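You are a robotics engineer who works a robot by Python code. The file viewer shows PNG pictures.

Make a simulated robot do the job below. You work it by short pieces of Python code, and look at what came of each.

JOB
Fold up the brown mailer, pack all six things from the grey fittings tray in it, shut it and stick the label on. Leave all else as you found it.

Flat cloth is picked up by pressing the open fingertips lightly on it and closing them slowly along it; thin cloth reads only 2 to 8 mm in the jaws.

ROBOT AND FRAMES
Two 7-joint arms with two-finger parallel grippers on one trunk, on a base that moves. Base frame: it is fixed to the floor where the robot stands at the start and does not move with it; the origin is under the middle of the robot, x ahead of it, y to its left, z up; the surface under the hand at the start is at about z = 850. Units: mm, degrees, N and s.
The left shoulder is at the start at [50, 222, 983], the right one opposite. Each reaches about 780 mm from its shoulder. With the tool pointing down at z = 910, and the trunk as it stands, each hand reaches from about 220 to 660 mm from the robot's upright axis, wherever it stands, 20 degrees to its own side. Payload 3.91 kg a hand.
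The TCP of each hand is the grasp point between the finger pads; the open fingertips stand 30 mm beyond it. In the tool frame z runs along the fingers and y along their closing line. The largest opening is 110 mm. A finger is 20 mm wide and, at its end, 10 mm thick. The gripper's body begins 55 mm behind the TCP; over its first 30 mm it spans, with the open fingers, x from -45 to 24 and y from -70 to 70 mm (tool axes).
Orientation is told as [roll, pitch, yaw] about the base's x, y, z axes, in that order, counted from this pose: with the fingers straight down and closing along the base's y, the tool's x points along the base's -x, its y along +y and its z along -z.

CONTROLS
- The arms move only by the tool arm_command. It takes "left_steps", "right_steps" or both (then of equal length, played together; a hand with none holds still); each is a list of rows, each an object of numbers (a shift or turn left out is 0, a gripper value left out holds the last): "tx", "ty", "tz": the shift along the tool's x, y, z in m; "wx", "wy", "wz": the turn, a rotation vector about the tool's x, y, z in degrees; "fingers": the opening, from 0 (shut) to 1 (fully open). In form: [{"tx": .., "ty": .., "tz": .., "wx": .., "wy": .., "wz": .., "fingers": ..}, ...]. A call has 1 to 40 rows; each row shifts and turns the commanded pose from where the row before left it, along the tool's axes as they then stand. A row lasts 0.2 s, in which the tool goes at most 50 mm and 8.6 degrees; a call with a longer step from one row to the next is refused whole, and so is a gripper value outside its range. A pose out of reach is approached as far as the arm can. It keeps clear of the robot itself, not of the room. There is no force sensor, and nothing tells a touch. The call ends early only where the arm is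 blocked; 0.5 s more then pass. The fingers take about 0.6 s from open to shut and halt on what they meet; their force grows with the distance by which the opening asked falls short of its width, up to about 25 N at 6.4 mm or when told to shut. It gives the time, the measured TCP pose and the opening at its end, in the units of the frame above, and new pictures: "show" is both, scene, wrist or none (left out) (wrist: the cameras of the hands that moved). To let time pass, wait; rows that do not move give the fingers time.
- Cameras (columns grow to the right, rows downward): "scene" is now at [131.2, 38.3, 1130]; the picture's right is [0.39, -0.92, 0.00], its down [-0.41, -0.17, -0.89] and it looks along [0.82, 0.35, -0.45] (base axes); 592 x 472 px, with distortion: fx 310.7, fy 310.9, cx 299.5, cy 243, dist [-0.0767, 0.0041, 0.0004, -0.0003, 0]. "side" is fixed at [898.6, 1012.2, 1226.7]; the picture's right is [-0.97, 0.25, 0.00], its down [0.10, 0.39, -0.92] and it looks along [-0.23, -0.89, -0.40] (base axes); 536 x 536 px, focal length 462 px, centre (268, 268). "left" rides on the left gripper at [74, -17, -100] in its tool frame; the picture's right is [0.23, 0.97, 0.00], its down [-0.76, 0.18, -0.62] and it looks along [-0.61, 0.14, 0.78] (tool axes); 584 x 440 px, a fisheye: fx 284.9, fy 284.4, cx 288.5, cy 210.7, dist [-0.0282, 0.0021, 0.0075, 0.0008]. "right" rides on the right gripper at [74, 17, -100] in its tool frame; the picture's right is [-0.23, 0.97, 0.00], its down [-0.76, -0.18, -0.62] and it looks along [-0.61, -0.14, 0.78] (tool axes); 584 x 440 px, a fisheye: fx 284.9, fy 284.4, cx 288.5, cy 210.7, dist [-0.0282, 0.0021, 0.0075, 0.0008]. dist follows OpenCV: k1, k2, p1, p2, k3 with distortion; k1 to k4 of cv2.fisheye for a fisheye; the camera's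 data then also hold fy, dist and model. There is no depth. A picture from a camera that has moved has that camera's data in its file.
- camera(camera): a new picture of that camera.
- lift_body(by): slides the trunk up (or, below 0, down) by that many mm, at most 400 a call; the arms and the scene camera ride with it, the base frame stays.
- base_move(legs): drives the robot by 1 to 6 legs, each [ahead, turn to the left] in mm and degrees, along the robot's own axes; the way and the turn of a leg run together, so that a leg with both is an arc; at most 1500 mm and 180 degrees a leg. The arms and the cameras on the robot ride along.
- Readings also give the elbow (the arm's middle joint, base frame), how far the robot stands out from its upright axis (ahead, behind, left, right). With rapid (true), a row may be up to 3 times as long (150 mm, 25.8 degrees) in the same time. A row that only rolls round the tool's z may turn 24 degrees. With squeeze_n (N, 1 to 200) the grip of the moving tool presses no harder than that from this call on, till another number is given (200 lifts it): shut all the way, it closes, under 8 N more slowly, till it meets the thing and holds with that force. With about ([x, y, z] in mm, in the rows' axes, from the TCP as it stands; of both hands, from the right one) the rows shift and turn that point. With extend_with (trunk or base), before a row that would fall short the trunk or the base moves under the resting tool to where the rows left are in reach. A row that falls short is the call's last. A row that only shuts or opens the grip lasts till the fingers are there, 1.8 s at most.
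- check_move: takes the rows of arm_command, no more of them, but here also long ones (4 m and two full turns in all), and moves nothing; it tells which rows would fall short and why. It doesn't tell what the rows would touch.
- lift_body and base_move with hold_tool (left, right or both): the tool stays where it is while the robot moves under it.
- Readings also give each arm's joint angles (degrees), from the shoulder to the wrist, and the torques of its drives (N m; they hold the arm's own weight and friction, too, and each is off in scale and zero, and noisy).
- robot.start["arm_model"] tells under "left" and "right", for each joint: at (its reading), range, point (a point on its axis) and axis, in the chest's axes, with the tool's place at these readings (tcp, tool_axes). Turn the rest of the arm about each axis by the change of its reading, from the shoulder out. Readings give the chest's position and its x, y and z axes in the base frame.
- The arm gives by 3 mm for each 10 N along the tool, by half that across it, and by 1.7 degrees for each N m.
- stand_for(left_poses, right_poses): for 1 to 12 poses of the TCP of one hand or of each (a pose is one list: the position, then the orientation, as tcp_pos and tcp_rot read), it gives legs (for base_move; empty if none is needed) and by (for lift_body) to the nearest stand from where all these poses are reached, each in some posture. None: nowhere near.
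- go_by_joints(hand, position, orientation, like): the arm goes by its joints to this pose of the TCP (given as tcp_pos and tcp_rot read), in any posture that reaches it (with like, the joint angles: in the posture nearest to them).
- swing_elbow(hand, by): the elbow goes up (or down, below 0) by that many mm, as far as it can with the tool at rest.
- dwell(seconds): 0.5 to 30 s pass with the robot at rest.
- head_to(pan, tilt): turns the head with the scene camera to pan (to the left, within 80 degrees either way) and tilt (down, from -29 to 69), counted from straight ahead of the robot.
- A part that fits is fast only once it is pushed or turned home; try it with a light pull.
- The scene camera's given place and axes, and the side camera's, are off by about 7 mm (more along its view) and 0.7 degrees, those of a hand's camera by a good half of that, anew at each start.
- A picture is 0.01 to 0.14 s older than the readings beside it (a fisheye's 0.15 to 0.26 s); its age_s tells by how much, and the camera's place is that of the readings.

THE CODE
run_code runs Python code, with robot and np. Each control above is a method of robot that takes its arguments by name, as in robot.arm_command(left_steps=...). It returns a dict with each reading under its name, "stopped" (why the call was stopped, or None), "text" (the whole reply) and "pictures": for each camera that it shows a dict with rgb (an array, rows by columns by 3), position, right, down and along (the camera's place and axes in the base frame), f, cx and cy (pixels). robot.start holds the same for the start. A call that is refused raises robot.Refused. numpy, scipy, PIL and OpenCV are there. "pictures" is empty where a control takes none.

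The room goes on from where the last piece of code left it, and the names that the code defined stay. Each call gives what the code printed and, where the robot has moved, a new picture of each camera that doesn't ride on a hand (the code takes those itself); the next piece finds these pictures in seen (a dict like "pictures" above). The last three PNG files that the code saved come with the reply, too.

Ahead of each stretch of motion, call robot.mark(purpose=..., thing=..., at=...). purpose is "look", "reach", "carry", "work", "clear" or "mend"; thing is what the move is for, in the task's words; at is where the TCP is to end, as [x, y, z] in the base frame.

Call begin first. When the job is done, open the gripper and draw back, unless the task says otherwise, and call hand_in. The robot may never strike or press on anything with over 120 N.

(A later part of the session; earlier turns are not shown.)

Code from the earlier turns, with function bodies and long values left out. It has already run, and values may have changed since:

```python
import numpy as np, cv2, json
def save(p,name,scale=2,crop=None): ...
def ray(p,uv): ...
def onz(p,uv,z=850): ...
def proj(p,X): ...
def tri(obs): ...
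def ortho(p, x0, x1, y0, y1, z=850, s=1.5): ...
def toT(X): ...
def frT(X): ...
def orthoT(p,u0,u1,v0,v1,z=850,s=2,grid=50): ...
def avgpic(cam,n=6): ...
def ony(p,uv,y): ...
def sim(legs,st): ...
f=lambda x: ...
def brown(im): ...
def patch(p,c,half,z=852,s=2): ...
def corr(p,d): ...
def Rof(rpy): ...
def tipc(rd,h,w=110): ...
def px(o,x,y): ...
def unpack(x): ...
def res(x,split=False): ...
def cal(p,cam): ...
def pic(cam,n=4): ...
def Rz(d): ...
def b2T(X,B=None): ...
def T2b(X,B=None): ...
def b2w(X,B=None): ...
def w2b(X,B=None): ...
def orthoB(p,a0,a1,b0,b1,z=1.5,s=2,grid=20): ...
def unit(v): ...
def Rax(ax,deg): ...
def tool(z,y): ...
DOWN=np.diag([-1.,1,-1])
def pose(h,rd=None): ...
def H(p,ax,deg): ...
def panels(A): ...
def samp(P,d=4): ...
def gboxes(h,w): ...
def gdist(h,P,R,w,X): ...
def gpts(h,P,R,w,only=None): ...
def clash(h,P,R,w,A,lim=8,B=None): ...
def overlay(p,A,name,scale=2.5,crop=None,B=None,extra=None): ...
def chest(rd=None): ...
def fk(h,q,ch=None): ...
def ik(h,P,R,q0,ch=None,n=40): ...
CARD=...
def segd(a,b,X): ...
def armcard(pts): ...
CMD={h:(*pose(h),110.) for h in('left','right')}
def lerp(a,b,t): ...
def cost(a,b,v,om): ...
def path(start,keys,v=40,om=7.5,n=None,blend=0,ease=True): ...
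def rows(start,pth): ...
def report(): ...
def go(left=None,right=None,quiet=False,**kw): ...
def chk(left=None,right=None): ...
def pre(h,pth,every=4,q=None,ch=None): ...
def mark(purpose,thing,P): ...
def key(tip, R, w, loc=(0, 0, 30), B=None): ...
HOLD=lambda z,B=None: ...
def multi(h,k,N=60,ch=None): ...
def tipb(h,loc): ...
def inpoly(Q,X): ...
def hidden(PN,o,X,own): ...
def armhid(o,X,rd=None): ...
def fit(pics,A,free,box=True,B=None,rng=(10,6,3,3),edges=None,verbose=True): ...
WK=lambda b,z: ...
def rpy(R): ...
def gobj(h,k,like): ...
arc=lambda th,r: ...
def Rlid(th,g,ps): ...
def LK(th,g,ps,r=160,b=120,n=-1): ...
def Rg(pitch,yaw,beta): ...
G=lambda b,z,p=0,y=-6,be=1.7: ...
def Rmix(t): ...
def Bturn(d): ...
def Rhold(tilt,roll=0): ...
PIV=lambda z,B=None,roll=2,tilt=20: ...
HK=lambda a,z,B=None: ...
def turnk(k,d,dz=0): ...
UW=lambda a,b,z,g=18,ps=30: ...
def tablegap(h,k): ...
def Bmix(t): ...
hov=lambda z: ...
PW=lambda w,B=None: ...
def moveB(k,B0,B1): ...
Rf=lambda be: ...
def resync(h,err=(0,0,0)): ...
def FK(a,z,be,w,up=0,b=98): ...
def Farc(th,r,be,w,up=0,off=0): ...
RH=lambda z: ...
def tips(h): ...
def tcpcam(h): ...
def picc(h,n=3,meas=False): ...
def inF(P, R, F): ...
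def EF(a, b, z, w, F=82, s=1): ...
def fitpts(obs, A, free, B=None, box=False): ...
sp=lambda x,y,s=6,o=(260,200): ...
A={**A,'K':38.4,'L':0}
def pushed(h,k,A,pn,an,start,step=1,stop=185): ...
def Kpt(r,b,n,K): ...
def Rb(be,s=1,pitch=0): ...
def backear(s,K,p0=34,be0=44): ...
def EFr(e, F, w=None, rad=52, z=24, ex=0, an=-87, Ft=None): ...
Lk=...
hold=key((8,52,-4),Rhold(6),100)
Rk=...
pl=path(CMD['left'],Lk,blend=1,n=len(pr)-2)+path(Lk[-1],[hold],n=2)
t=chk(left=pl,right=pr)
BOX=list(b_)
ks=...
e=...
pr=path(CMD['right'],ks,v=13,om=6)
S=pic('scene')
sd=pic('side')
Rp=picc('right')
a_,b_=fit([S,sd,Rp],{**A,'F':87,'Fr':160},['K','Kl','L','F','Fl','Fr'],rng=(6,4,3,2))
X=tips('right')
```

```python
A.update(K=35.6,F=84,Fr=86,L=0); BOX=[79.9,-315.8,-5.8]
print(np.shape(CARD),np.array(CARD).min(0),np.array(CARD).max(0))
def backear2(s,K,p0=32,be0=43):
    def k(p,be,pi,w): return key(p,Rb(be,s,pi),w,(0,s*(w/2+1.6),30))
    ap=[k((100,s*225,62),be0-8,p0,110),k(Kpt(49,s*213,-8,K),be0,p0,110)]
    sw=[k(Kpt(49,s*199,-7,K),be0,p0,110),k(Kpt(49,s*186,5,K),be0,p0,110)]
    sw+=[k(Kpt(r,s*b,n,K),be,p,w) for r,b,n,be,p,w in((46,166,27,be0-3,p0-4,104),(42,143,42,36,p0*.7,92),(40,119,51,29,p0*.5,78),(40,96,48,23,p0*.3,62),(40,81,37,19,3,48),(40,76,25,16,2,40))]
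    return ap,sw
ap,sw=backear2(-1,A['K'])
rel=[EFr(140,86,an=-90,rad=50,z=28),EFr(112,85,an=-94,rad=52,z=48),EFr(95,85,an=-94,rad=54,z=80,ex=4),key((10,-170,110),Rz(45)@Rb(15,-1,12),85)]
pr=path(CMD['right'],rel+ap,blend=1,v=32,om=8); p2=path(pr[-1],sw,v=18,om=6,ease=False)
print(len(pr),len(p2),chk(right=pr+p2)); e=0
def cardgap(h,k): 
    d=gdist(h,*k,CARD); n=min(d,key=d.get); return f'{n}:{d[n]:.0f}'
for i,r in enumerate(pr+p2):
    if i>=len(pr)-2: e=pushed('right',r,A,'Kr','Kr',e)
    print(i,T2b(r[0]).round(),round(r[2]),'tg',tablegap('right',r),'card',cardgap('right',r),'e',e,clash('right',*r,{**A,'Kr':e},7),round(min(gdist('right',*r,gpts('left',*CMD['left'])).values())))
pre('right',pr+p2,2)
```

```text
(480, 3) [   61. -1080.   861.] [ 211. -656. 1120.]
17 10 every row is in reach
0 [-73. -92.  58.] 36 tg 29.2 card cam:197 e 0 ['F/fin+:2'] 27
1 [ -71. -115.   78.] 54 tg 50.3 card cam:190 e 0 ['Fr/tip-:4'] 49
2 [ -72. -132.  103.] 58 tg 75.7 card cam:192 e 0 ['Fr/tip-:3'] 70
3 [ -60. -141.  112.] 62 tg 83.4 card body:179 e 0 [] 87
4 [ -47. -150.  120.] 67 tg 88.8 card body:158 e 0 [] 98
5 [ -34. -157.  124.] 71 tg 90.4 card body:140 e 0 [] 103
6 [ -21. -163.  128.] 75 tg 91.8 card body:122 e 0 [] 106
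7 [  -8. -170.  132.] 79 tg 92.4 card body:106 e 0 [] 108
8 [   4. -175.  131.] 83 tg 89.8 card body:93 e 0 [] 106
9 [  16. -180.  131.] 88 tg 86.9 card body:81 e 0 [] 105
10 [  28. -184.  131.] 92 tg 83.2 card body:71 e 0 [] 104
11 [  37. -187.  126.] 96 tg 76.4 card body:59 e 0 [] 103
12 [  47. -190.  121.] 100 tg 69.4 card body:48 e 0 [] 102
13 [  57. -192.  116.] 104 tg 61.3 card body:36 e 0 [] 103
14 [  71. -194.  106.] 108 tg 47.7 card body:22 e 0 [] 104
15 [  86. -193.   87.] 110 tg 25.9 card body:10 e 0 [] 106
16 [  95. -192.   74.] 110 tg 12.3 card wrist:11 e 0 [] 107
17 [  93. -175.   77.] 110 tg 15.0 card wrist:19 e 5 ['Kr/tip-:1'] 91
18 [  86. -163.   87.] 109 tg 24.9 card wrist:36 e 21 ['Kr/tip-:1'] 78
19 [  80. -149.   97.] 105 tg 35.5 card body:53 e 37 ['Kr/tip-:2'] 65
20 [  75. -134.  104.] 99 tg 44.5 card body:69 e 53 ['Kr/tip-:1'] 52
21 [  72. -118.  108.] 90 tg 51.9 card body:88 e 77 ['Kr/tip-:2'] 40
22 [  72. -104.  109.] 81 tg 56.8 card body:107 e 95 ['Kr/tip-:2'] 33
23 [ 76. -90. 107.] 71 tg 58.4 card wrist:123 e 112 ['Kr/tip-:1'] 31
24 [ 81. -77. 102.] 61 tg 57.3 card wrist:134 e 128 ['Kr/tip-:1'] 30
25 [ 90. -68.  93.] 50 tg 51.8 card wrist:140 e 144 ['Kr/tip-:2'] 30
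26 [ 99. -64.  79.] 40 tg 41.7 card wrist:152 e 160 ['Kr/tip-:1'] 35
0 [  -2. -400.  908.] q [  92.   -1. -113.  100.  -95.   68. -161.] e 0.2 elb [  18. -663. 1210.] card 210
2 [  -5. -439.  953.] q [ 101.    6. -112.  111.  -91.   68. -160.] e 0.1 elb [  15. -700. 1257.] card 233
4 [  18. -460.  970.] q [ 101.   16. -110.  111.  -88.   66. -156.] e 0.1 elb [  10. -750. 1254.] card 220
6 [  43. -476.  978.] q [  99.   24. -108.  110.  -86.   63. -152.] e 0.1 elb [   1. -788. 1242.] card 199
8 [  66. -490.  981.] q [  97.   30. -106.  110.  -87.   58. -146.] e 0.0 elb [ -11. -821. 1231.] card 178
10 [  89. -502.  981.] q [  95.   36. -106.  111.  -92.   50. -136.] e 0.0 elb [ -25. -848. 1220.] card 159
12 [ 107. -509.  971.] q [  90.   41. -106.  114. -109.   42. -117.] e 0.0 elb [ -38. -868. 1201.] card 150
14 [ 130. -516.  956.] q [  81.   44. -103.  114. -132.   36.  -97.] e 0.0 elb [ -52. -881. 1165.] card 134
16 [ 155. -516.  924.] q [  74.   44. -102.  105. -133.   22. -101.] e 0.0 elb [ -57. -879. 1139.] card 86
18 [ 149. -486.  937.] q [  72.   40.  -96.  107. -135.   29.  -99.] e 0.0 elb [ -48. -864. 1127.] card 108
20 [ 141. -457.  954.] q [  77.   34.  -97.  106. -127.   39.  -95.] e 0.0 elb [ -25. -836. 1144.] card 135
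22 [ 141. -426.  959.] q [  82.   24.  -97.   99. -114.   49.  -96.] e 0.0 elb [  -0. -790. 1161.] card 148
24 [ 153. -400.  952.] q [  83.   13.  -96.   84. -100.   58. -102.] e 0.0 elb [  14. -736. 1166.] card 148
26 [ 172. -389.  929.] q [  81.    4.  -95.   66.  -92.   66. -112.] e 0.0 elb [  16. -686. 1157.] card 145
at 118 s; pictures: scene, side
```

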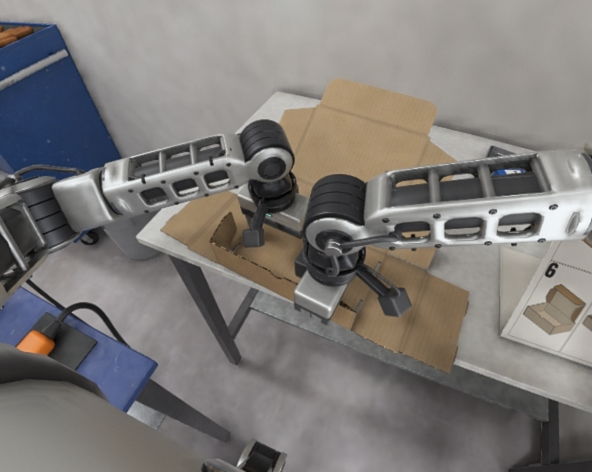

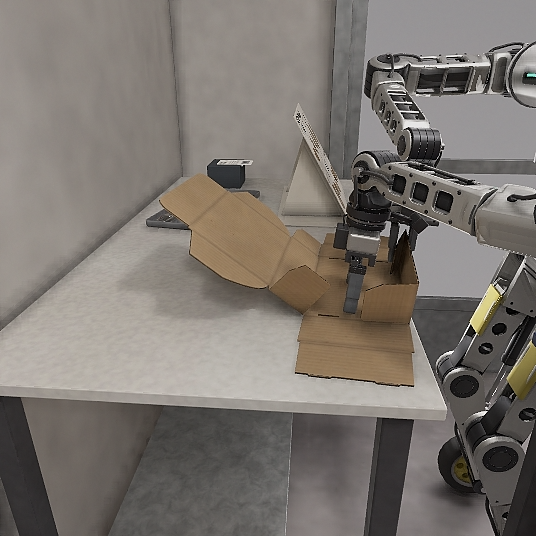

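```python
K=A['K']; nK=Rax((0,-1,0),K)@np.array([0,0,1.])
for be in (32,36,40):
  for p in (32,40,46):
    for ro in (0,-15,15):
        R=Rb(be,-1,p)@Rz(ro)
        k=key(Kpt(46,-210,-8,K),R,110,(0,-56.6,30)); z=R[:,2]
        q,e,pts=ik('right',k[0],k[1],[74,44,-102,105,-133,22,-101])
        print(be,p,ro,'wedge',round(np.degrees(np.arctan2(z[1],-z@nK))),'tg',tablegap('right',k),'card',cardgap('right',k),round(armcard(pts)),q.round(),clash('right',*k,A,6))
```

```text
32 32 0 wedge 32 tg 11.7 card body:33 115 [  70.   38.  -94.  106. -139.   42.  -96.] []
32 32 -15 wedge 32 tg 12.2 card body:35 119 [  70.   39.  -97.  108. -143.   42. -108.] []
32 32 15 wedge 32 tg 11.9 card body:26 107 [  69.   38.  -92.  104. -136.   42.  -86.] []
32 40 0 wedge 32 tg 11.0 card body:33 125 [  52.   38.  -78.  109. -154.   48. -103.] []
32 40 -15 wedge 32 tg 11.9 card body:38 129 [  50.   38.  -78.  111. -157.   48. -117.] []
32 40 15 wedge 32 tg 10.9 card body:23 120 [  54.   38.  -77.  108. -151.   48.  -90.] []
32 46 0 wedge 32 tg 10.6 card body:35 133 [  28.   30.  -53.  111. -162.   53. -124.] []
32 46 -15 wedge 32 tg 11.8 card body:39 135 [  18.   24.  -43.  111. -162.   54. -150.] ['Kr/tip-:6']
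32 46 15 wedge 32 tg 10.2 card body:26 128 [  38.   35.  -63.  110. -160.   50. -100.] []
36 32 0 wedge 36 tg 11.3 card body:26 105 [  70.   40.  -95.  106. -138.   36.  -98.] []
36 32 -15 wedge 36 tg 11.6 card body:25 110 [  70.   41.  -98.  108. -142.   35. -109.] []
36 32 15 wedge 36 tg 11.6 card wrist:18 97 [  70.   40.  -93.  104. -133.   36.  -88.] []
36 40 0 wedge 36 tg 10.6 card body:25 116 [  52.   40.  -78.  110. -151.   42. -106.] []
36 40 -15 wedge 36 tg 11.4 card body:28 120 [  49.   41.  -77.  111. -154.   42. -120.] []
36 40 15 wedge 36 tg 10.6 card body:18 110 [  54.   40.  -78.  108. -148.   41.  -92.] []
36 46 0 wedge 36 tg 10.2 card body:26 123 [  35.   37.  -62.  111. -159.   45. -117.] []
36 46 -15 wedge 36 tg 9.7 card body:30 125 [  33.   37.  -62.  111. -162.   44. -131.] ['Kr/tip-:6']
36 46 15 wedge 36 tg 9.9 card body:18 118 [  39.   38.  -63.  110. -156.   44. -102.] []
40 32 0 wedge 40 tg 10.8 card wrist:18 95 [  71.   42.  -98.  106. -136.   29. -100.] []
40 32 -15 wedge 40 tg 11.1 card body:17 101 [  70.   43.  -99.  108. -141.   29. -111.] []
40 32 15 wedge 40 tg 11.3 card wrist:12 87 [  72.   42.  -97.  104. -131.   28.  -90.] []
40 40 0 wedge 40 tg 10.2 card body:19 107 [  53.   43.  -80.  109. -149.   35. -107.] []
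40 40 -15 wedge 40 tg 10.9 card body:18 110 [  50.   43.  -79.  110. -152.   35. -121.] []
40 40 15 wedge 40 tg 10.3 card body:15 100 [  56.   43.  -81.  108. -145.   34.  -94.] []
40 46 0 wedge 40 tg 9.9 card body:19 113 [  37.   40.  -65.  111. -156.   38. -117.] []
40 46 -15 wedge 40 tg 7.0 card body:20 115 [  35.   40.  -65.  111. -158.   37. -131.] ['Kr/tip-:6']
40 46 15 wedge 40 tg 9.7 card body:13 108 [  41.   41.  -66.  110. -153.   37. -102.] []
at 118 s; pictures: none, as the robot has not moved
```

```python
def backear2(s,K,p0=35,be0=36,ro=-8):
    def k(p,be,pi,w,ro=0): return key(p,Rb(be,s,pi)@Rz(ro),w,(0,s*(w/2+1.6),30))
    ap=[k((100,s*215,58),be0-4,p0,110,ro),k(Kpt(47,s*210,-10,K),be0,p0,110,ro)]
    sw=[k(Kpt(47,s*196,-10,K),be0,p0,110,ro),k(Kpt(47,s*191,7,K),be0,p0,110,ro)]
    sw+=[k(Kpt(r,s*b,n,K),be,p,w,o) for r,b,n,be,p,w,o in((45,180,25,be0,p0-2,110,ro),(43,158,41,34,p0*.8,100,ro/2),(40,126,51,29,p0*.55,84,0),(40,98,47,23,p0*.3,64,0),(40,81,36,19,3,48,0),(40,76,24.5,16,2,40,0))]
    return ap,sw
ap,sw=backear2(-1,A['K'])
rel=[EFr(140,86,an=-90,rad=50,z=28),EFr(112,85,an=-94,rad=52,z=48),EFr(95,85,an=-94,rad=54,z=82,ex=6),key((5,-165,112),Rz(42)@Rb(13,-1,14),85)]
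pr=path(CMD['right'],rel+ap,blend=1,v=30,om=8); p2=path(pr[-1],sw,v=17,om=6,ease=False)
t=chk(right=pr+p2); print(len(pr),len(p2),t); e=0; g=99
for i,r in enumerate(pr+p2):
    if i>=len(pr)-2: e=pushed('right',r,A,'Kr','Kr',e)
    g=min(g,min(gdist('right',*r,CARD).values()))
    print(i,T2b(r[0]).round(),round(r[2]),'tg',tablegap('right',r),'card',cardgap('right',r),'e',e,clash('right',*r,{**A,'Kr':e},7),round(min(gdist('right',*r,gpts('left',*CMD['left'])).values())))
if t.startswith('every') and g>20:
    mark('reach','right back ear of the mailer',pr[-1][0])
    go(right=pr)
    S=pic('scene'); sd=pic('side'); Rp=picc('right')
    a_,b_=fit([S,sd,Rp],A,['K','Kl','L','F','Fl','Fr'],rng=(6,4,3,2))
    X=tips('right'); print(T2b(X).round(1))
    overlay(S,a_,'s.png',3,crop=(200,130,592,450),B=b_,extra=X); overlay(sd,a_,'sd.png',4,crop=(190,130,480,400),B=b_,extra=X); overlay(Rp,a_,'r.png',2,B=b_)
```

```text
16 11 every row is in reach
0 [-73. -93.  58.] 36 tg 29.4 card cam:197 e 0 ['F/fin+:2'] 27
1 [ -71. -115.   78.] 53 tg 49.9 card cam:190 e 0 ['Fr/tip-:4'] 49
2 [ -72. -131.  102.] 58 tg 74.3 card cam:191 e 0 ['Fr/tip-:2'] 69
3 [ -62. -141.  113.] 62 tg 84.4 card body:181 e 0 [] 87
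4 [ -51. -149.  121.] 66 tg 90.9 card body:162 e 0 [] 99
5 [ -39. -154.  125.] 70 tg 93.1 card body:145 e 0 [] 103
6 [ -27. -160.  129.] 74 tg 94.7 card body:130 e 0 [] 102
7 [ -15. -166.  134.] 78 tg 96.1 card body:116 e 0 [] 104
8 [  -2. -170.  132.] 83 tg 92.5 card body:103 e 0 [] 100
9 [  10. -174.  131.] 88 tg 88.6 card body:91 e 0 [] 98
10 [  23. -177.  127.] 93 tg 82.5 card body:82 e 0 [] 96
11 [  34. -179.  119.] 98 tg 72.6 card body:73 e 0 [] 93
12 [  46. -181.  110.] 103 tg 62.4 card body:61 e 0 [] 91
13 [  62. -183.   95.] 108 tg 45.6 card body:46 e 0 [] 92
14 [  79. -183.   75.] 110 tg 22.9 card body:30 e 0 [] 94
15 [  87. -182.   63.] 110 tg 10.1 card body:27 e 0 [] 97
16 [  86. -168.   64.] 110 tg 12.0 card body:42 e 7 ['Kr/tip-:2'] 82
17 [  77. -163.   77.] 110 tg 24.7 card body:49 e 20 ['Kr/tip-:2'] 74
18 [  68. -154.   89.] 110 tg 35.2 card body:60 e 32 ['Kr/tip-:1'] 64
19 [  66. -142.   98.] 105 tg 43.8 card body:72 e 46 ['Kr/tip-:2'] 55
20 [  66. -128.  106.] 98 tg 50.9 card body:85 e 60 ['Kr/tip-:2'] 44
21 [  68. -114.  108.] 90 tg 54.6 card body:99 e 78 ['Kr/tip-:2'] 35
22 [  70. -101.  110.] 83 tg 58.1 card body:113 e 95 ['Kr/tip-:1'] 30
23 [ 76. -88. 106.] 72 tg 57.4 card body:128 e 113 ['Kr/tip-:1'] 29
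24 [ 83. -76. 100.] 61 tg 55.6 card wrist:135 e 130 ['Kr/tip-:2'] 31
25 [ 91. -68.  92.] 50 tg 50.8 card wrist:140 e 145 ['Kr/tip-:1'] 30
26 [ 99. -64.  79.] 40 tg 41.3 card wrist:152 e 161 ['Kr/tip-:2'] 35
left P [  94.5 -266.5  884.1] err [ 5.2 -2.4  8.3] [-0.1 -0.5 -0.4] w 99.3 q [ 46.  44. -59. 107.  56. -92.  45.] elb [-118.  -47. 1047.] card 404 tq [4.6, 3.3, 0.67, 0.77, 0.24, 0.04, -0.05]
right P [ 148.3 -503.9  913.4] err [0.2 2.1 0.8] [ 0.1  0.1 -0. ] w 108.4 q [  73.   40. -101.  108. -147.   35.  -97.] elb [ -45. -862. 1125.] card 111 tq [11.41, 1.15, 6.61, 2.34, -0.33, -0.5, 0.1]
t 122.1 chest [-331.1 -469.1 1199.6] stopped None
fit box [  80.8 -315.7   -5.7] {'K': np.float64(36.2), 'Kl': np.float64(83.7), 'L': np.float64(-0.6), 'F': np.float64(76.0), 'Fl': np.float64(79.8), 'Fr': np.float64(88.5)} n [197, 260, 72] med 0.46
[[ 133.6 -206.2   27.6]
 [ 118.2 -208.4   14.9]
 [ 122.3 -215.6   11.3]
 [ 137.6 -213.4   24. ]
 [  83.7 -116.7   72.1]
 [  68.4 -119.    59.4]
 [  64.3 -111.7   63. ]
 [  79.7 -109.5   75.7]]
at 122 s; pictures: scene, side, s.png, sd.png, r.png
```

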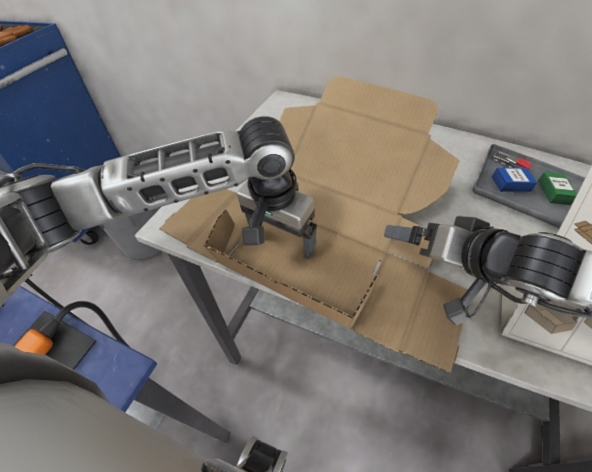

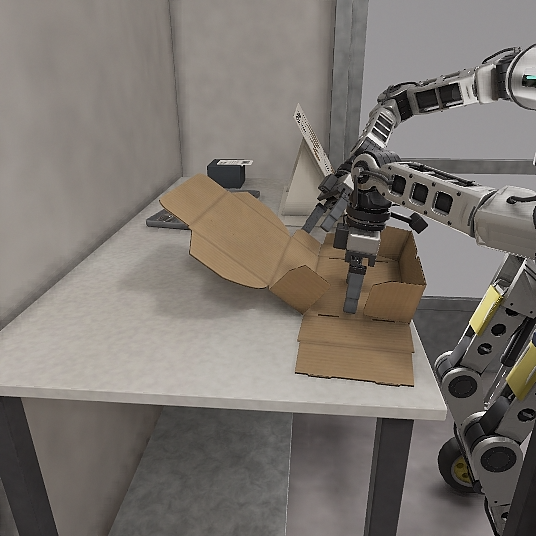

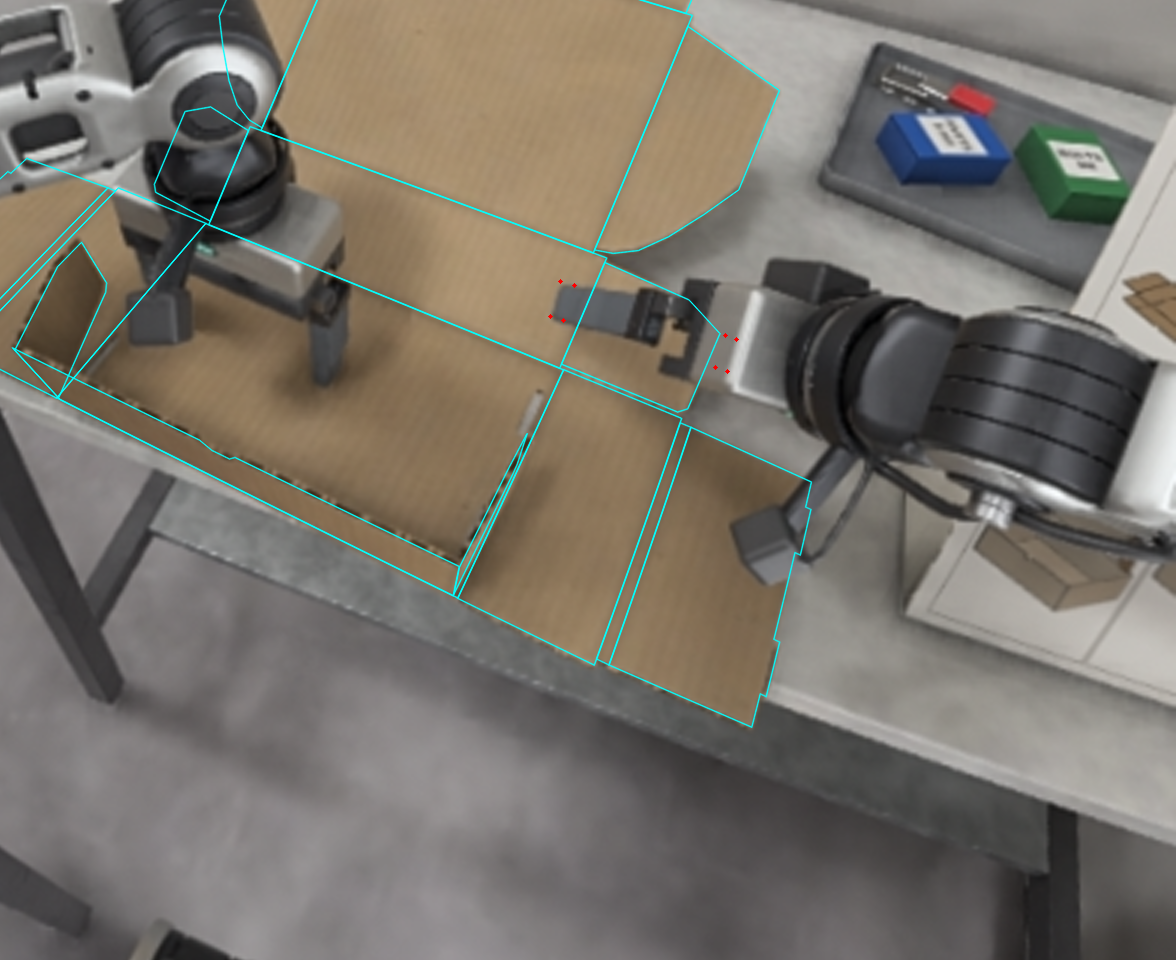

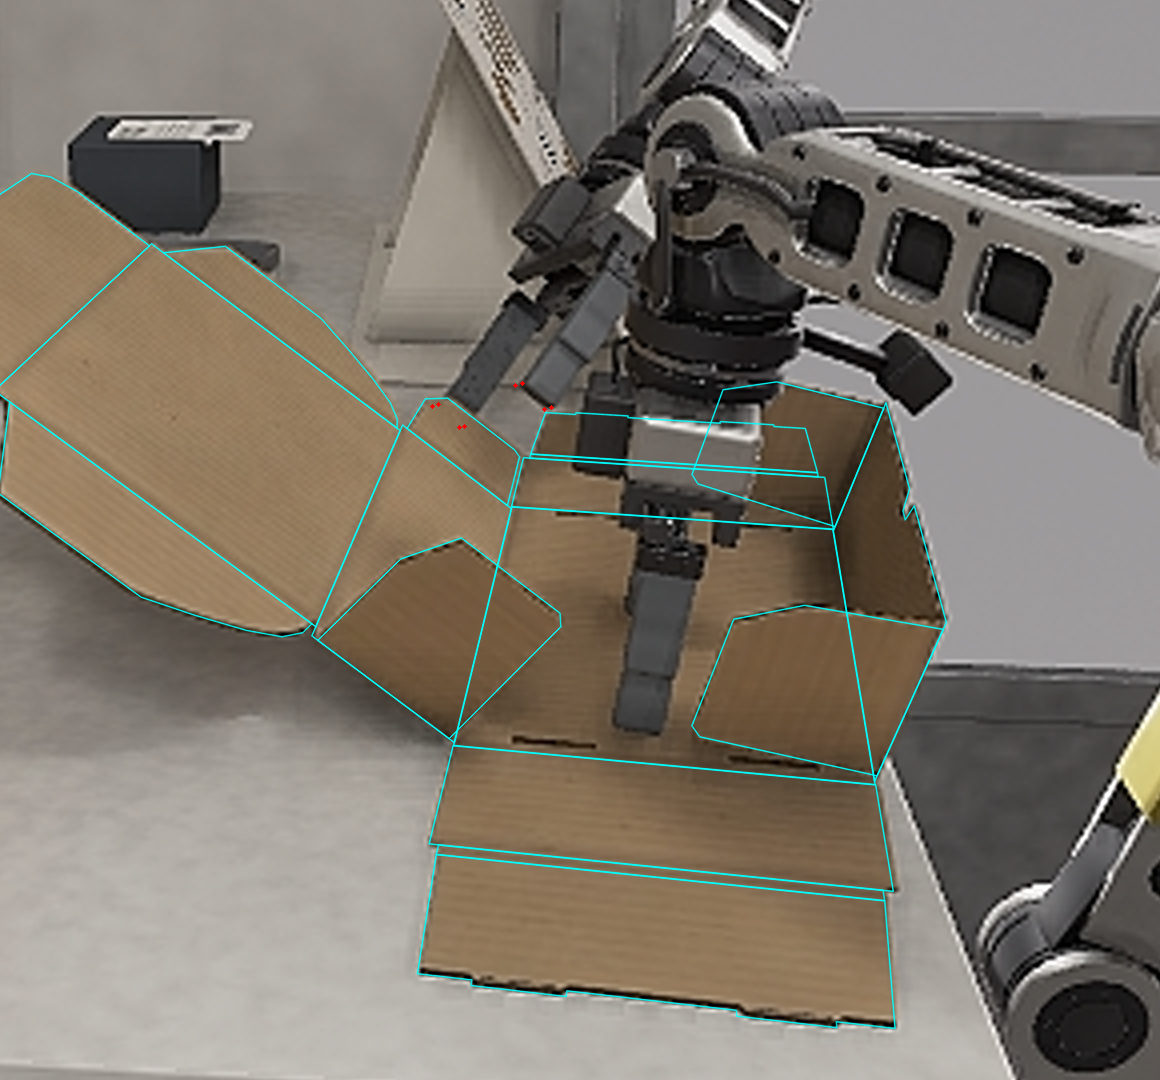

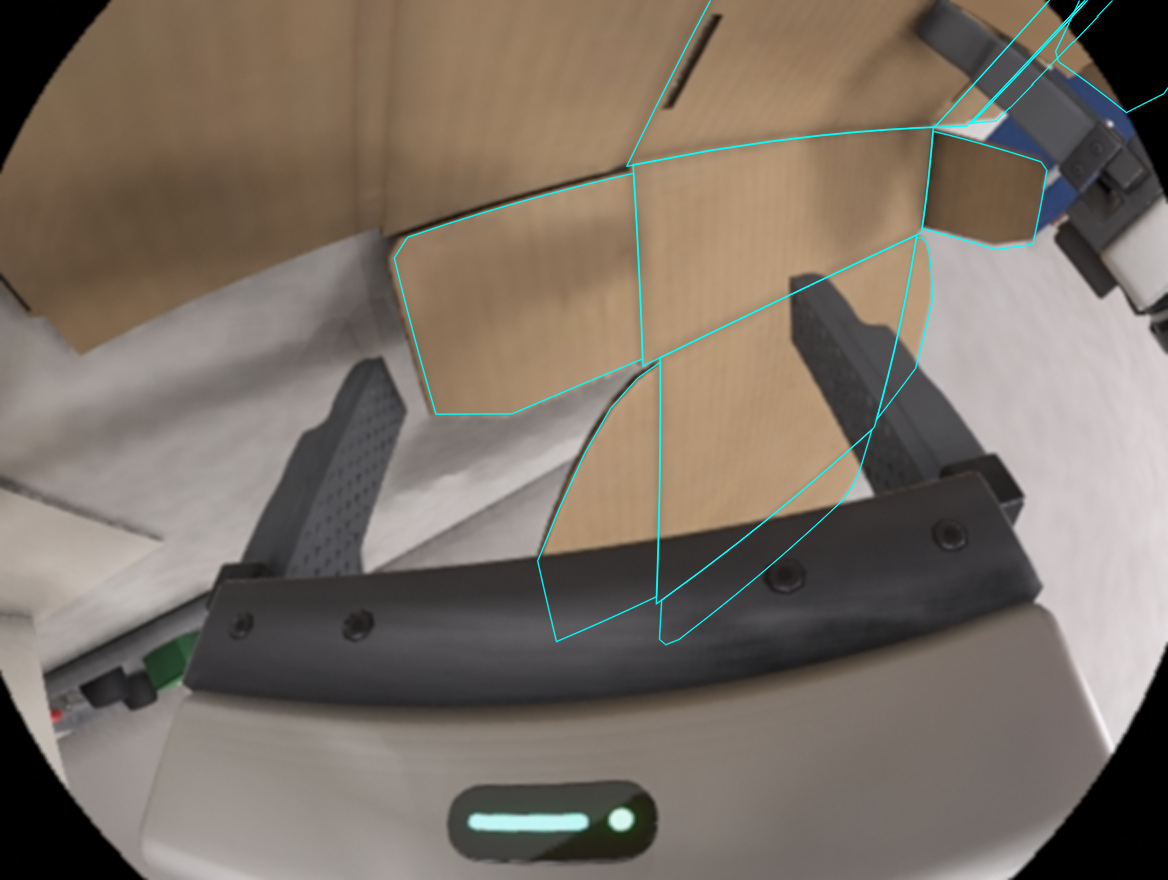

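```python
A.update(a_); BOX=[80.3,-316,-5.75]
ap,sw=backear2(-1,A['K'])
p2=path(CMD['right'],[(k[0]+[0,-2,-.5],k[1],k[2]) for k in sw],v=15,om=6,ease=False)
mark('work','right back ear of the mailer',p2[-1][0])
go(right=p2)
S=pic('scene'); sd=pic('side'); Rp=picc('right')
a_,b_=fit([S,sd,Rp],{**A,'Kr':158},['K','Kl','L','F','Fl','Fr'],rng=(6,4,3,2))
X=tips('right'); print(T2b(X).round(1))
overlay(S,a_,'s.png',3,crop=(200,130,592,450),B=b_,extra=X); overlay(sd,a_,'sd.png',4,crop=(190,130,480,400),B=b_,extra=X); overlay(Rp,a_,'r.png',2,B=b_)
```

```text
left P [  94.6 -266.4  884.1] err [ 5.3 -2.2  8.3] [-0.1 -0.5 -0.3] w 99.3 q [ 46.  44. -59. 106.  56. -91.  45.] elb [-121.  -50. 1054.] card 405 tq [4.19, 3.47, 1.02, 0.65, 0.41, 0.24, -0.13]
right P [ 173.6 -388.2  928.4] err [ 1.2  2.9 -0.3] [-0.1 -0.1  0.1] w 39.6 q [  81.    4.  -95.   65.  -92.   66. -113.] elb [  17. -685. 1155.] card 145 tq [14.63, 0.53, 5.43, 0.9, 0.08, -0.45, 0.15]
t 124.8 chest [-333.1 -468.8 1202.3] stopped None
fit box [  80.8 -315.4   -5.6] {'K': np.float64(31.1), 'Kl': np.float64(83.5), 'L': np.float64(-0.8), 'F': np.float64(76.2), 'Fl': np.float64(79.6), 'Fr': np.float64(88.3)} n [166, 257, 24] med 0.42
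[[111.3 -74.9  44.1]
 [ 91.3 -75.   43.3]
 [ 91.4 -83.6  40.9]
 [111.4 -83.6  41.6]
 [110.8 -33.7  55.8]
 [ 90.8 -33.7  55.1]
 [ 90.7 -25.1  57.5]
 [110.7 -25.   58.3]]
at 125 s; pictures: scene, side, s.png, sd.png, r.png
```

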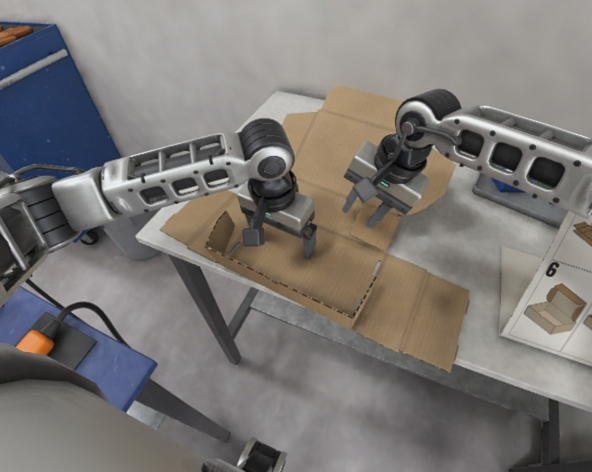

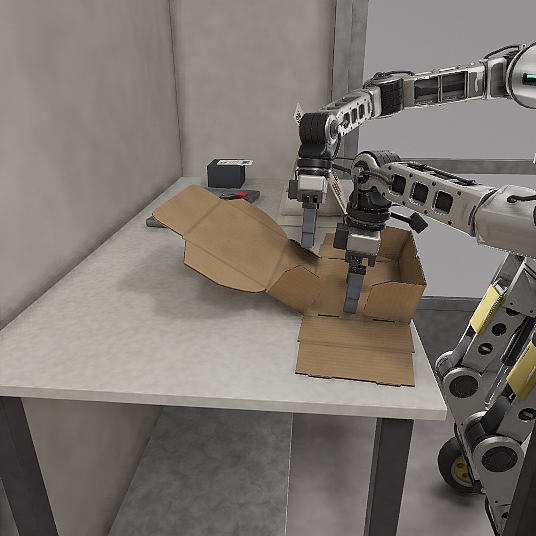

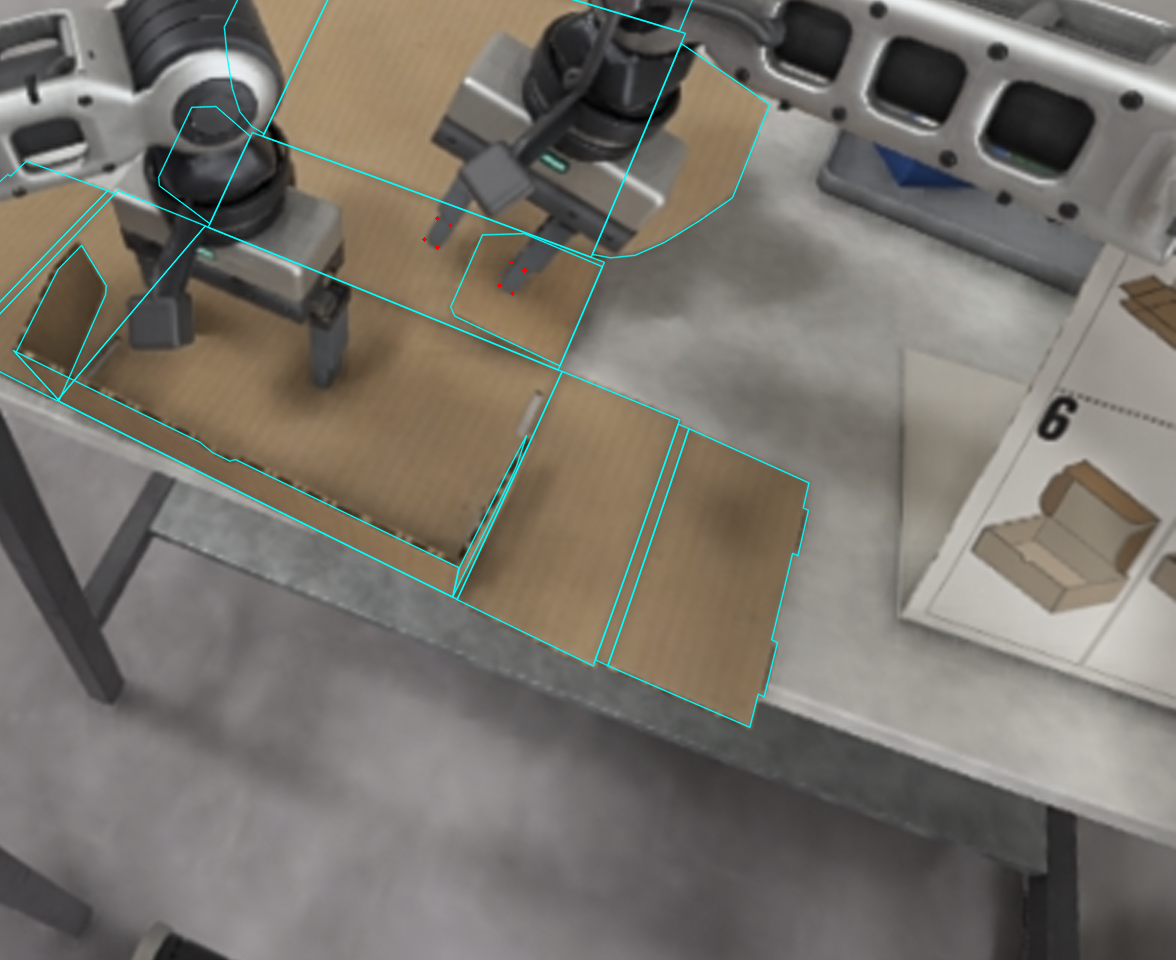

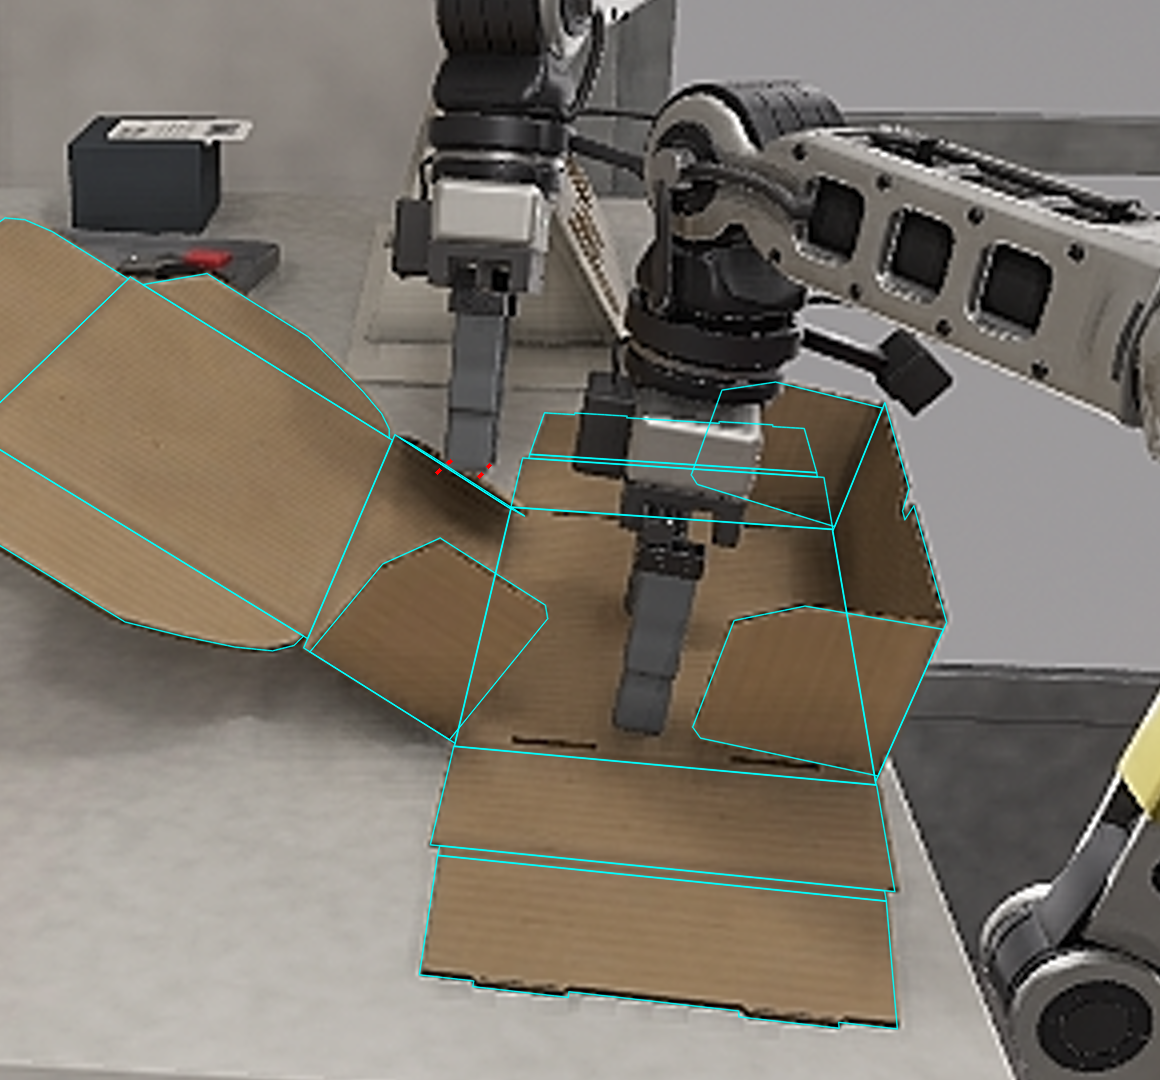

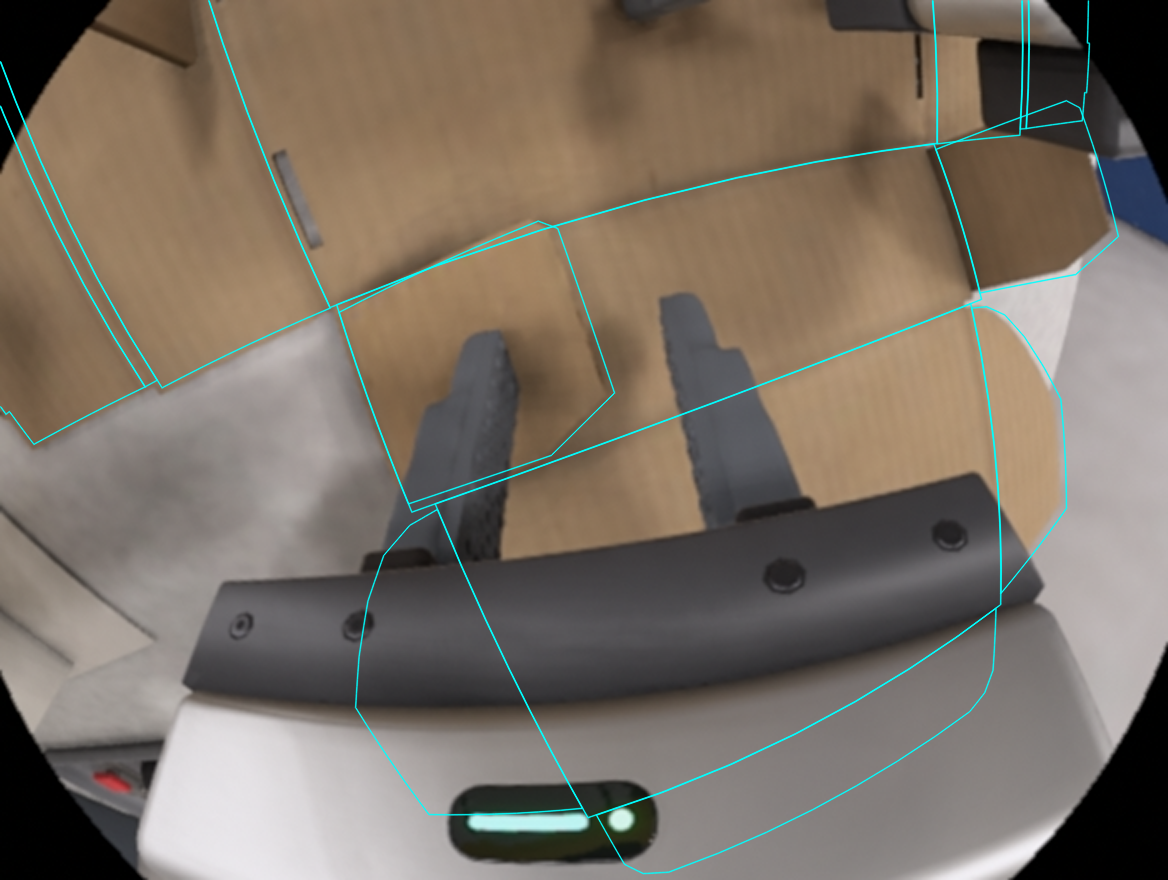

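```python
A.update(K=34,Kr=83,Kl=84,F=76,Fl=79.6,Fr=88.3,L=-0.6); BOX=[80.6,-315.7,-5.7]
def EK(K,w,back=0,Kf=86,pitch=22,a=36,dz=0,b=125.5):
    M=Rax((0,-1,0),K-Kf); h=np.array([82.3,0,1]); R=M@Rhold(pitch)
    P=h+M@(np.array([a,b,2.3+10*np.sin(np.radians(pitch))])-h)
    return key(P-back*R[:,2]+[0,0,dz],R,w)
def flapM(s,S,I):
    return H((0,s*128,1),(s,0,0),S)@H((0,s*201.5,1),(s,0,0),I/2)@H((0,s*208,1),(s,0,0),I/2)
def PF(s,S,I,w,back=0,a0=-68,y0=246,pitch=30,dz=0):
    M=flapM(s,S,I); R0=Rax((1,0,0),-s*90)@Rhold(pitch); R=M[:3,:3]@R0
    P=(M@np.array([a0,s*y0,1.2,1]))[:3]
    return key(P-back*R[:,2]+[0,0,dz],R,w)
print(PF(-1,0,0,30)[1].round(2))
Lk=[key((8,54,45),Rhold(6),100),key((45,95,120),Rhold(-10),60),EK(34,40,72),EK(34,36,0)]
pl=path(CMD['left'],Lk,blend=1,v=32,om=8); pl2=path(pl[-1],[EK(34,0)],n=1)+path(EK(34,0),[EK(k,0) for k in range(40,87,2)],v=15,om=6)
print(len(pl),chk(left=pl+pl2))
for i,k in enumerate(pl): print(i,T2b(k[0]).round(),clash('left',*k,A,6))
for K in (50,70,80,86): print(K,clash('left',*EK(K,2.5),{**A,'K':K,'Kl':90},8))
pre('left',pl+pl2,3)
def kk(p,be,pi,w,s=-1): return key(p,Rb(be,s,pi),w,(0,s*(w/2+1.6),30))
Rk=[kk(Kpt(40,-86,42,34),19,3,48),kk(Kpt(36,-100,72,34),22,8,55),key((15,-135,125),Rb(32,-1,16),50),key((-70,-230,85),lerp(key((0,0,0),Rb(32,-1,16),0),PF(-1,0,0,0),.6)[1]@np.eye(3),45),PF(-1,0,0,40,55,dz=6),PF(-1,0,0,36,0)]
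Rk[3]=(Rk[3][0],lerp(Rk[2],Rk[4],.6)[1],45)
pr=path(CMD['right'],Rk,blend=1,v=35,om=8)
pre2=[(6,6),(10,30),(12,60),(14,92),(32,76),(50,58)]
pr2=path(PF(-1,0,0,0),[PF(-1,*x,0) for x in pre2],v=16,om=7.5)
print(len(pr),len(pr2),chk(right=pr+pr2))
for i,r in enumerate(pr): print(i,T2b(r[0]).round(),round(r[2]),'tg',tablegap('right',r),'card',cardgap('right',r),clash('right',*r,A,7))
pre('right',pr+pr2,2)
```

```text
[[-0.8  0.   0.6]
 [ 0.6  0.   0.8]
 [-0.   1.  -0. ]]
10 every row is in reach
0 [ 4. 53. 41.] []
1 [ 7. 56. 70.] []
2 [18. 66. 97.] []
3 [ 32.  79. 120.] []
4 [ 51.  93. 137.] []
5 [ 73. 107. 142.] []
6 [ 94. 118. 133.] []
7 [ 95. 126. 106.] []
8 [ 80. 126.  80.] []
9 [ 73. 126.  67.] []
50 ['Kl/tip+:1']
70 ['Kl/tip-:1']
80 ['B/tip-:7', 'Kl/tip-:1', 'Sl/tip+:7']
86 ['B/tip-:1', 'F/cam:5', 'Fl/body:4', 'Kl/tip+:1', 'Sl/tip+:1']
0 [  90. -264.  891.] q [ 47.  45. -60. 108.  58. -92.  46.] e 0.0 elb [-119.  -45. 1059.] card 407
3 [ 121. -240.  970.] q [ 70.  45. -71.  96.  79. -99.  42.] e 0.2 elb [ -77.  -45. 1133.] card 424
6 [ 186. -207.  983.] q [  92.   23. -109.   45.  110. -103.   13.] e 0.3 elb [  -7. -141. 1206.] card 445
9 [ 165. -198.  917.] q [  86.   22. -116.   42.  114.  -99.   10.] e 0.0 elb [  -6. -148. 1176.] card 453
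12 [ 156. -197.  914.] q [  89.   32. -113.   61.  109.  -89.   19.] e 0.1 elb [ -26. -101. 1190.] card 453
15 [ 138. -195.  906.] q [  90.   46. -111.   87.   94.  -73.   33.] e 0.0 elb [ -70.  -41. 1196.] card 461
18 [ 123. -194.  892.] q [  87.   57. -111.  104.   72.  -59.   47.] e 0.0 elb [-112.   -4. 1187.] card 475
20 [ 118. -193.  884.] q [  83.   61. -110.  110.   57.  -53.   56.] e 0.0 elb [-132.    8. 1177.] card 483
15 19 right hand would fall short: row 24, 25, 26, 27, 28, 29, 30, 31, 32, 33, 34 (row 24: joint 4, 5 at its end (1 is at the shoulder); short by 8.0 mm and 7.0 degrees; another posture of the arm reaches the last pose; with extend_with the robot looks for a place from which the rows are in reach)
0 [ 91. -71.  92.] 47 tg 52.4 card wrist:141 []
1 [ 71. -83. 114.] 53 tg 71.7 card wrist:138 []
2 [  49. -104.  128.] 54 tg 83.8 card body:120 []
3 [  29. -127.  139.] 52 tg 93.5 card body:106 []
4 [   8. -151.  140.] 50 tg 93.4 card body:95 []
5 [ -14. -175.  136.] 49 tg 89.4 card body:87 []
6 [ -32. -196.  126.] 48 tg 79.0 card body:80 []
7 [ -51. -217.  115.] 47 tg 68.9 card body:79 []
8 [ -67. -237.  102.] 46 tg 57.3 card body:80 []
9 [ -81. -257.   85.] 45 tg 45.4 card body:81 []
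10 [ -93. -277.   65.] 43 tg 32.2 card body:91 []
11 [-101. -296.   39.] 42 tg 25.3 card body:103 ['Ir/tip-:4']
12 [-104. -306.   12.] 40 tg 27.6 card body:109 []
13 [ -91. -286.    3.] 37 tg 12.9 card body:95 []
14 [ -83. -272.    1.] 36 tg 3.4 card body:86 []
0 [ 164. -395.  942.] q [  82.    8.  -94.   73.  -93.   64. -110.] e 0.0 elb [  15. -707. 1160.] card 143
2 [ 119. -424.  978.] q [  86.   22.  -95.   99. -103.   58.  -95.] e 0.0 elb [   5. -777. 1180.] card 165
4 [  73. -467.  990.] q [  84.   37.  -96.  120. -116.   51.  -86.] e 0.1 elb [ -29. -850. 1174.] card 191
6 [  29. -508.  976.] q [  71.   54.  -94.  134. -138.   38.  -76.] e 0.1 elb [ -96. -916. 1137.] card 207
8 [ -10. -545.  952.] q [  23.   66.  -62.  138. -149.   23.  -84.] e 0.1 elb [-212. -953. 1078.] card 221
10 [ -40. -582.  915.] q [ -10.   67.  -44.  130. -143.   -6.  -99.] e 0.0 elb [-283. -960. 1075.] card 221
12 [ -53. -610.  862.] q [  -3.   65.  -63.  111. -142.  -37. -100.] e 0.0 elb [-274. -951. 1058.] card 224
14 [ -29. -578.  851.] q [   4.   57.  -68.  107. -139.  -35. -102.] e 0.0 elb [-255. -930. 1027.] card 201
16 [ -29. -576.  871.] q [  -4.   61.  -56.  118. -131.  -17. -114.] e 0.3 elb [-275. -941. 1041.] card 205
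18 [ -28. -569.  889.] q [ -25.   46.  -24.  130. -130.   18. -129.] e 0.0 elb [-349. -900. 1002.] card 221
20 [ -27. -562.  907.] q [ -27.   25.  -14.  140. -145.   52. -134.] e 0.2 elb [-383. -814.  951.] card 245
21 [ -27. -555.  913.] q [ -25.   14.  -14.  142. -154.   66. -139.] e 2.4 elb [-383. -761.  932.] card 252
22 [ -26. -548.  918.] q [ -16.   23.  -25.  142. -162.   72. -125.] e 18.3 elb [-336. -800.  931.] card 253
23 [ -25. -541.  923.] q [  55.   49.  -97.  142. -162.   73.  -63.] e 29.7 elb [-105. -900. 1081.] card 254
24 [ -25. -535.  928.] q [  69.   41. -106.  142. -160.   81.  -57.] e 11.0 elb [ -56. -866. 1111.] card 227
26 [ -23. -519.  933.] q [  75.   26. -106.  138. -145.   95.  -57.] e 0.2 elb [ -12. -798. 1126.] card 196
28 [ -21. -502.  935.] q [  83.   12. -109.  128. -129.  102.  -55.] e 0.1 elb [  13. -727. 1159.] card 191
30 [ -20. -486.  945.] q [  93.   -0. -113.  120. -113.  100.  -55.] e 0.1 elb [  18. -666. 1209.] card 212
32 [ -18. -468.  969.] q [ 100.   -5. -112.  117. -105.   97.  -56.] e 0.0 elb [  12. -642. 1246.] card 236
33 [ -18. -463.  974.] q [ 102.   -6. -112.  116. -103.   96.  -56.] e 0.0 elb [   9. -636. 1255.] card 244
at 125 s; pictures: scene, side
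```

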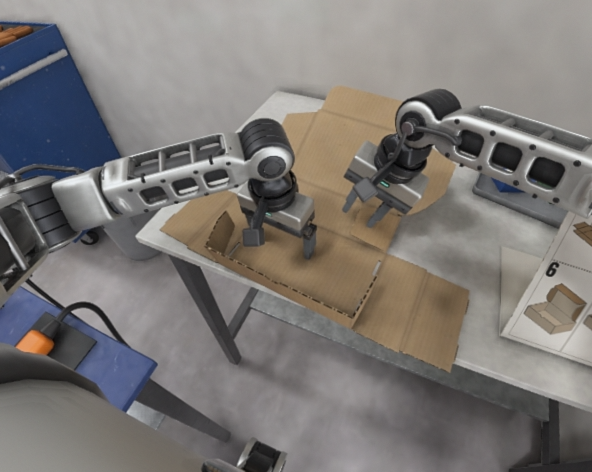

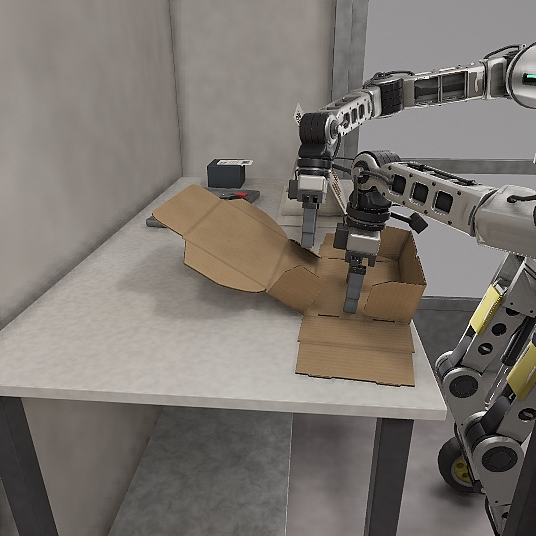

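```python
def rplan(pitch,pre2=pre2,y0=246,a0=-68):
    Rk=[kk(Kpt(40,-86,42,34),19,3,48),kk(Kpt(36,-100,72,34),22,8,55),key((15,-135,125),Rb(32,-1,12),50),key((-70,-232,92),DOWN,45),PF(-1,0,0,40,55,dz=4,pitch=pitch,a0=a0,y0=y0),PF(-1,0,0,36,0,pitch=pitch,a0=a0,y0=y0)]
    Rk[3]=(Rk[3][0],lerp(Rk[2],Rk[4],.6)[1],45)
    pr=path(CMD['right'],Rk,blend=1,v=35,om=8)
    pr2=path(PF(-1,0,0,0,pitch=pitch,a0=a0,y0=y0),[PF(-1,*x,0,pitch=pitch,a0=a0,y0=y0) for x in pre2],v=16,om=7.5)
    return pr,pr2
for pitch in (24,20):
    pr,pr2=rplan(pitch)
    for d in ((0,0,0),(0,0,-35),(40,0,0),(0,40,0)):
        sh=lambda P,f=1:[(k[0]+np.array(d)*min(1,(i+1)/6 if f else 1),k[1],k[2]) for i,k in enumerate(P)]
        print(pitch,d,tablegap('right',pr[-1]),chk(right=sh(pr)+sh(pr2,0))[:200])
pr,pr2=rplan(20); pre('right',pr+pr2,2)
```

```text
24 (0, 0, 0) 2.8 every row is in reach
24 (0, 0, -35) 2.8 every row is in reach
24 (40, 0, 0) 2.8 every row is in reach
24 (0, 40, 0) 2.8 every row is in reach
20 (0, 0, 0) 2.5 every row is in reach
20 (0, 0, -35) 2.5 every row is in reach
20 (40, 0, 0) 2.5 every row is in reach
20 (0, 40, 0) 2.5 every row is in reach
0 [ 164. -395.  942.] q [  82.    8.  -94.   73.  -93.   64. -109.] e 0.0 elb [  15. -708. 1161.] card 143
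2 [ 119. -425.  979.] q [  85.   22.  -95.   99. -102.   58.  -96.] e 0.0 elb [   4. -779. 1179.] card 164
4 [  71. -469.  993.] q [  83.   39.  -94.  119. -111.   50.  -89.] e 0.1 elb [ -33. -856. 1171.] card 186
6 [  30. -505.  985.] q [  72.   55.  -94.  132. -125.   33.  -84.] e 0.1 elb [ -98. -920. 1143.] card 197
8 [  -5. -541.  962.] q [  48.   68.  -86.  134. -139.   11.  -84.] e 0.1 elb [-178. -958. 1118.] card 203
10 [ -29. -582.  918.] q [  34.   73.  -88.  125. -140.  -18.  -93.] e 0.2 elb [-214. -968. 1114.] card 190
12 [ -42. -615.  863.] q [  33.   67. -101.  107. -140.  -45.  -94.] e 0.0 elb [-204. -955. 1088.] card 184
14 [ -25. -581.  851.] q [  34.   59. -100.  103. -136.  -44.  -96.] e 0.0 elb [-185. -935. 1060.] card 168
16 [ -24. -579.  871.] q [  35.   66.  -96.  115. -130.  -26. -104.] e 0.0 elb [-197. -952. 1087.] card 173
18 [ -24. -572.  890.] q [   4.   65.  -53.  127. -118.    7. -124.] e 0.0 elb [-254. -953. 1064.] card 196
20 [ -23. -564.  908.] q [  -8.   52.  -30.  137. -135.   43. -115.] e 0.3 elb [-285. -917. 1009.] card 221
22 [ -21. -550.  920.] q [   0.   38.  -33.  141. -147.   73. -112.] e 0.2 elb [-258. -866.  962.] card 238
24 [ -20. -536.  930.] q [  26.   37.  -56.  141. -150.   91.  -96.] e 0.0 elb [-158. -855.  985.] card 250
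26 [ -18. -520.  935.] q [  50.   29.  -76.  135. -142.  104.  -82.] e 0.3 elb [ -67. -815. 1034.] card 198
28 [ -17. -503.  937.] q [  75.   17.  -97.  125. -124.  103.  -67.] e 0.2 elb [   1. -753. 1124.] card 183
30 [ -15. -486.  947.] q [  88.    5. -106.  116. -108.  100.  -63.] e 0.1 elb [  19. -692. 1189.] card 201
32 [ -13. -468.  971.] q [  96.    0. -107.  113. -100.   97.  -64.] e 0.0 elb [  17. -667. 1229.] card 223
33 [ -13. -463.  977.] q [  98.   -1. -107.  112.  -98.   96.  -64.] e 0.0 elb [  15. -660. 1240.] card 230
at 125 s; pictures: scene, side
```

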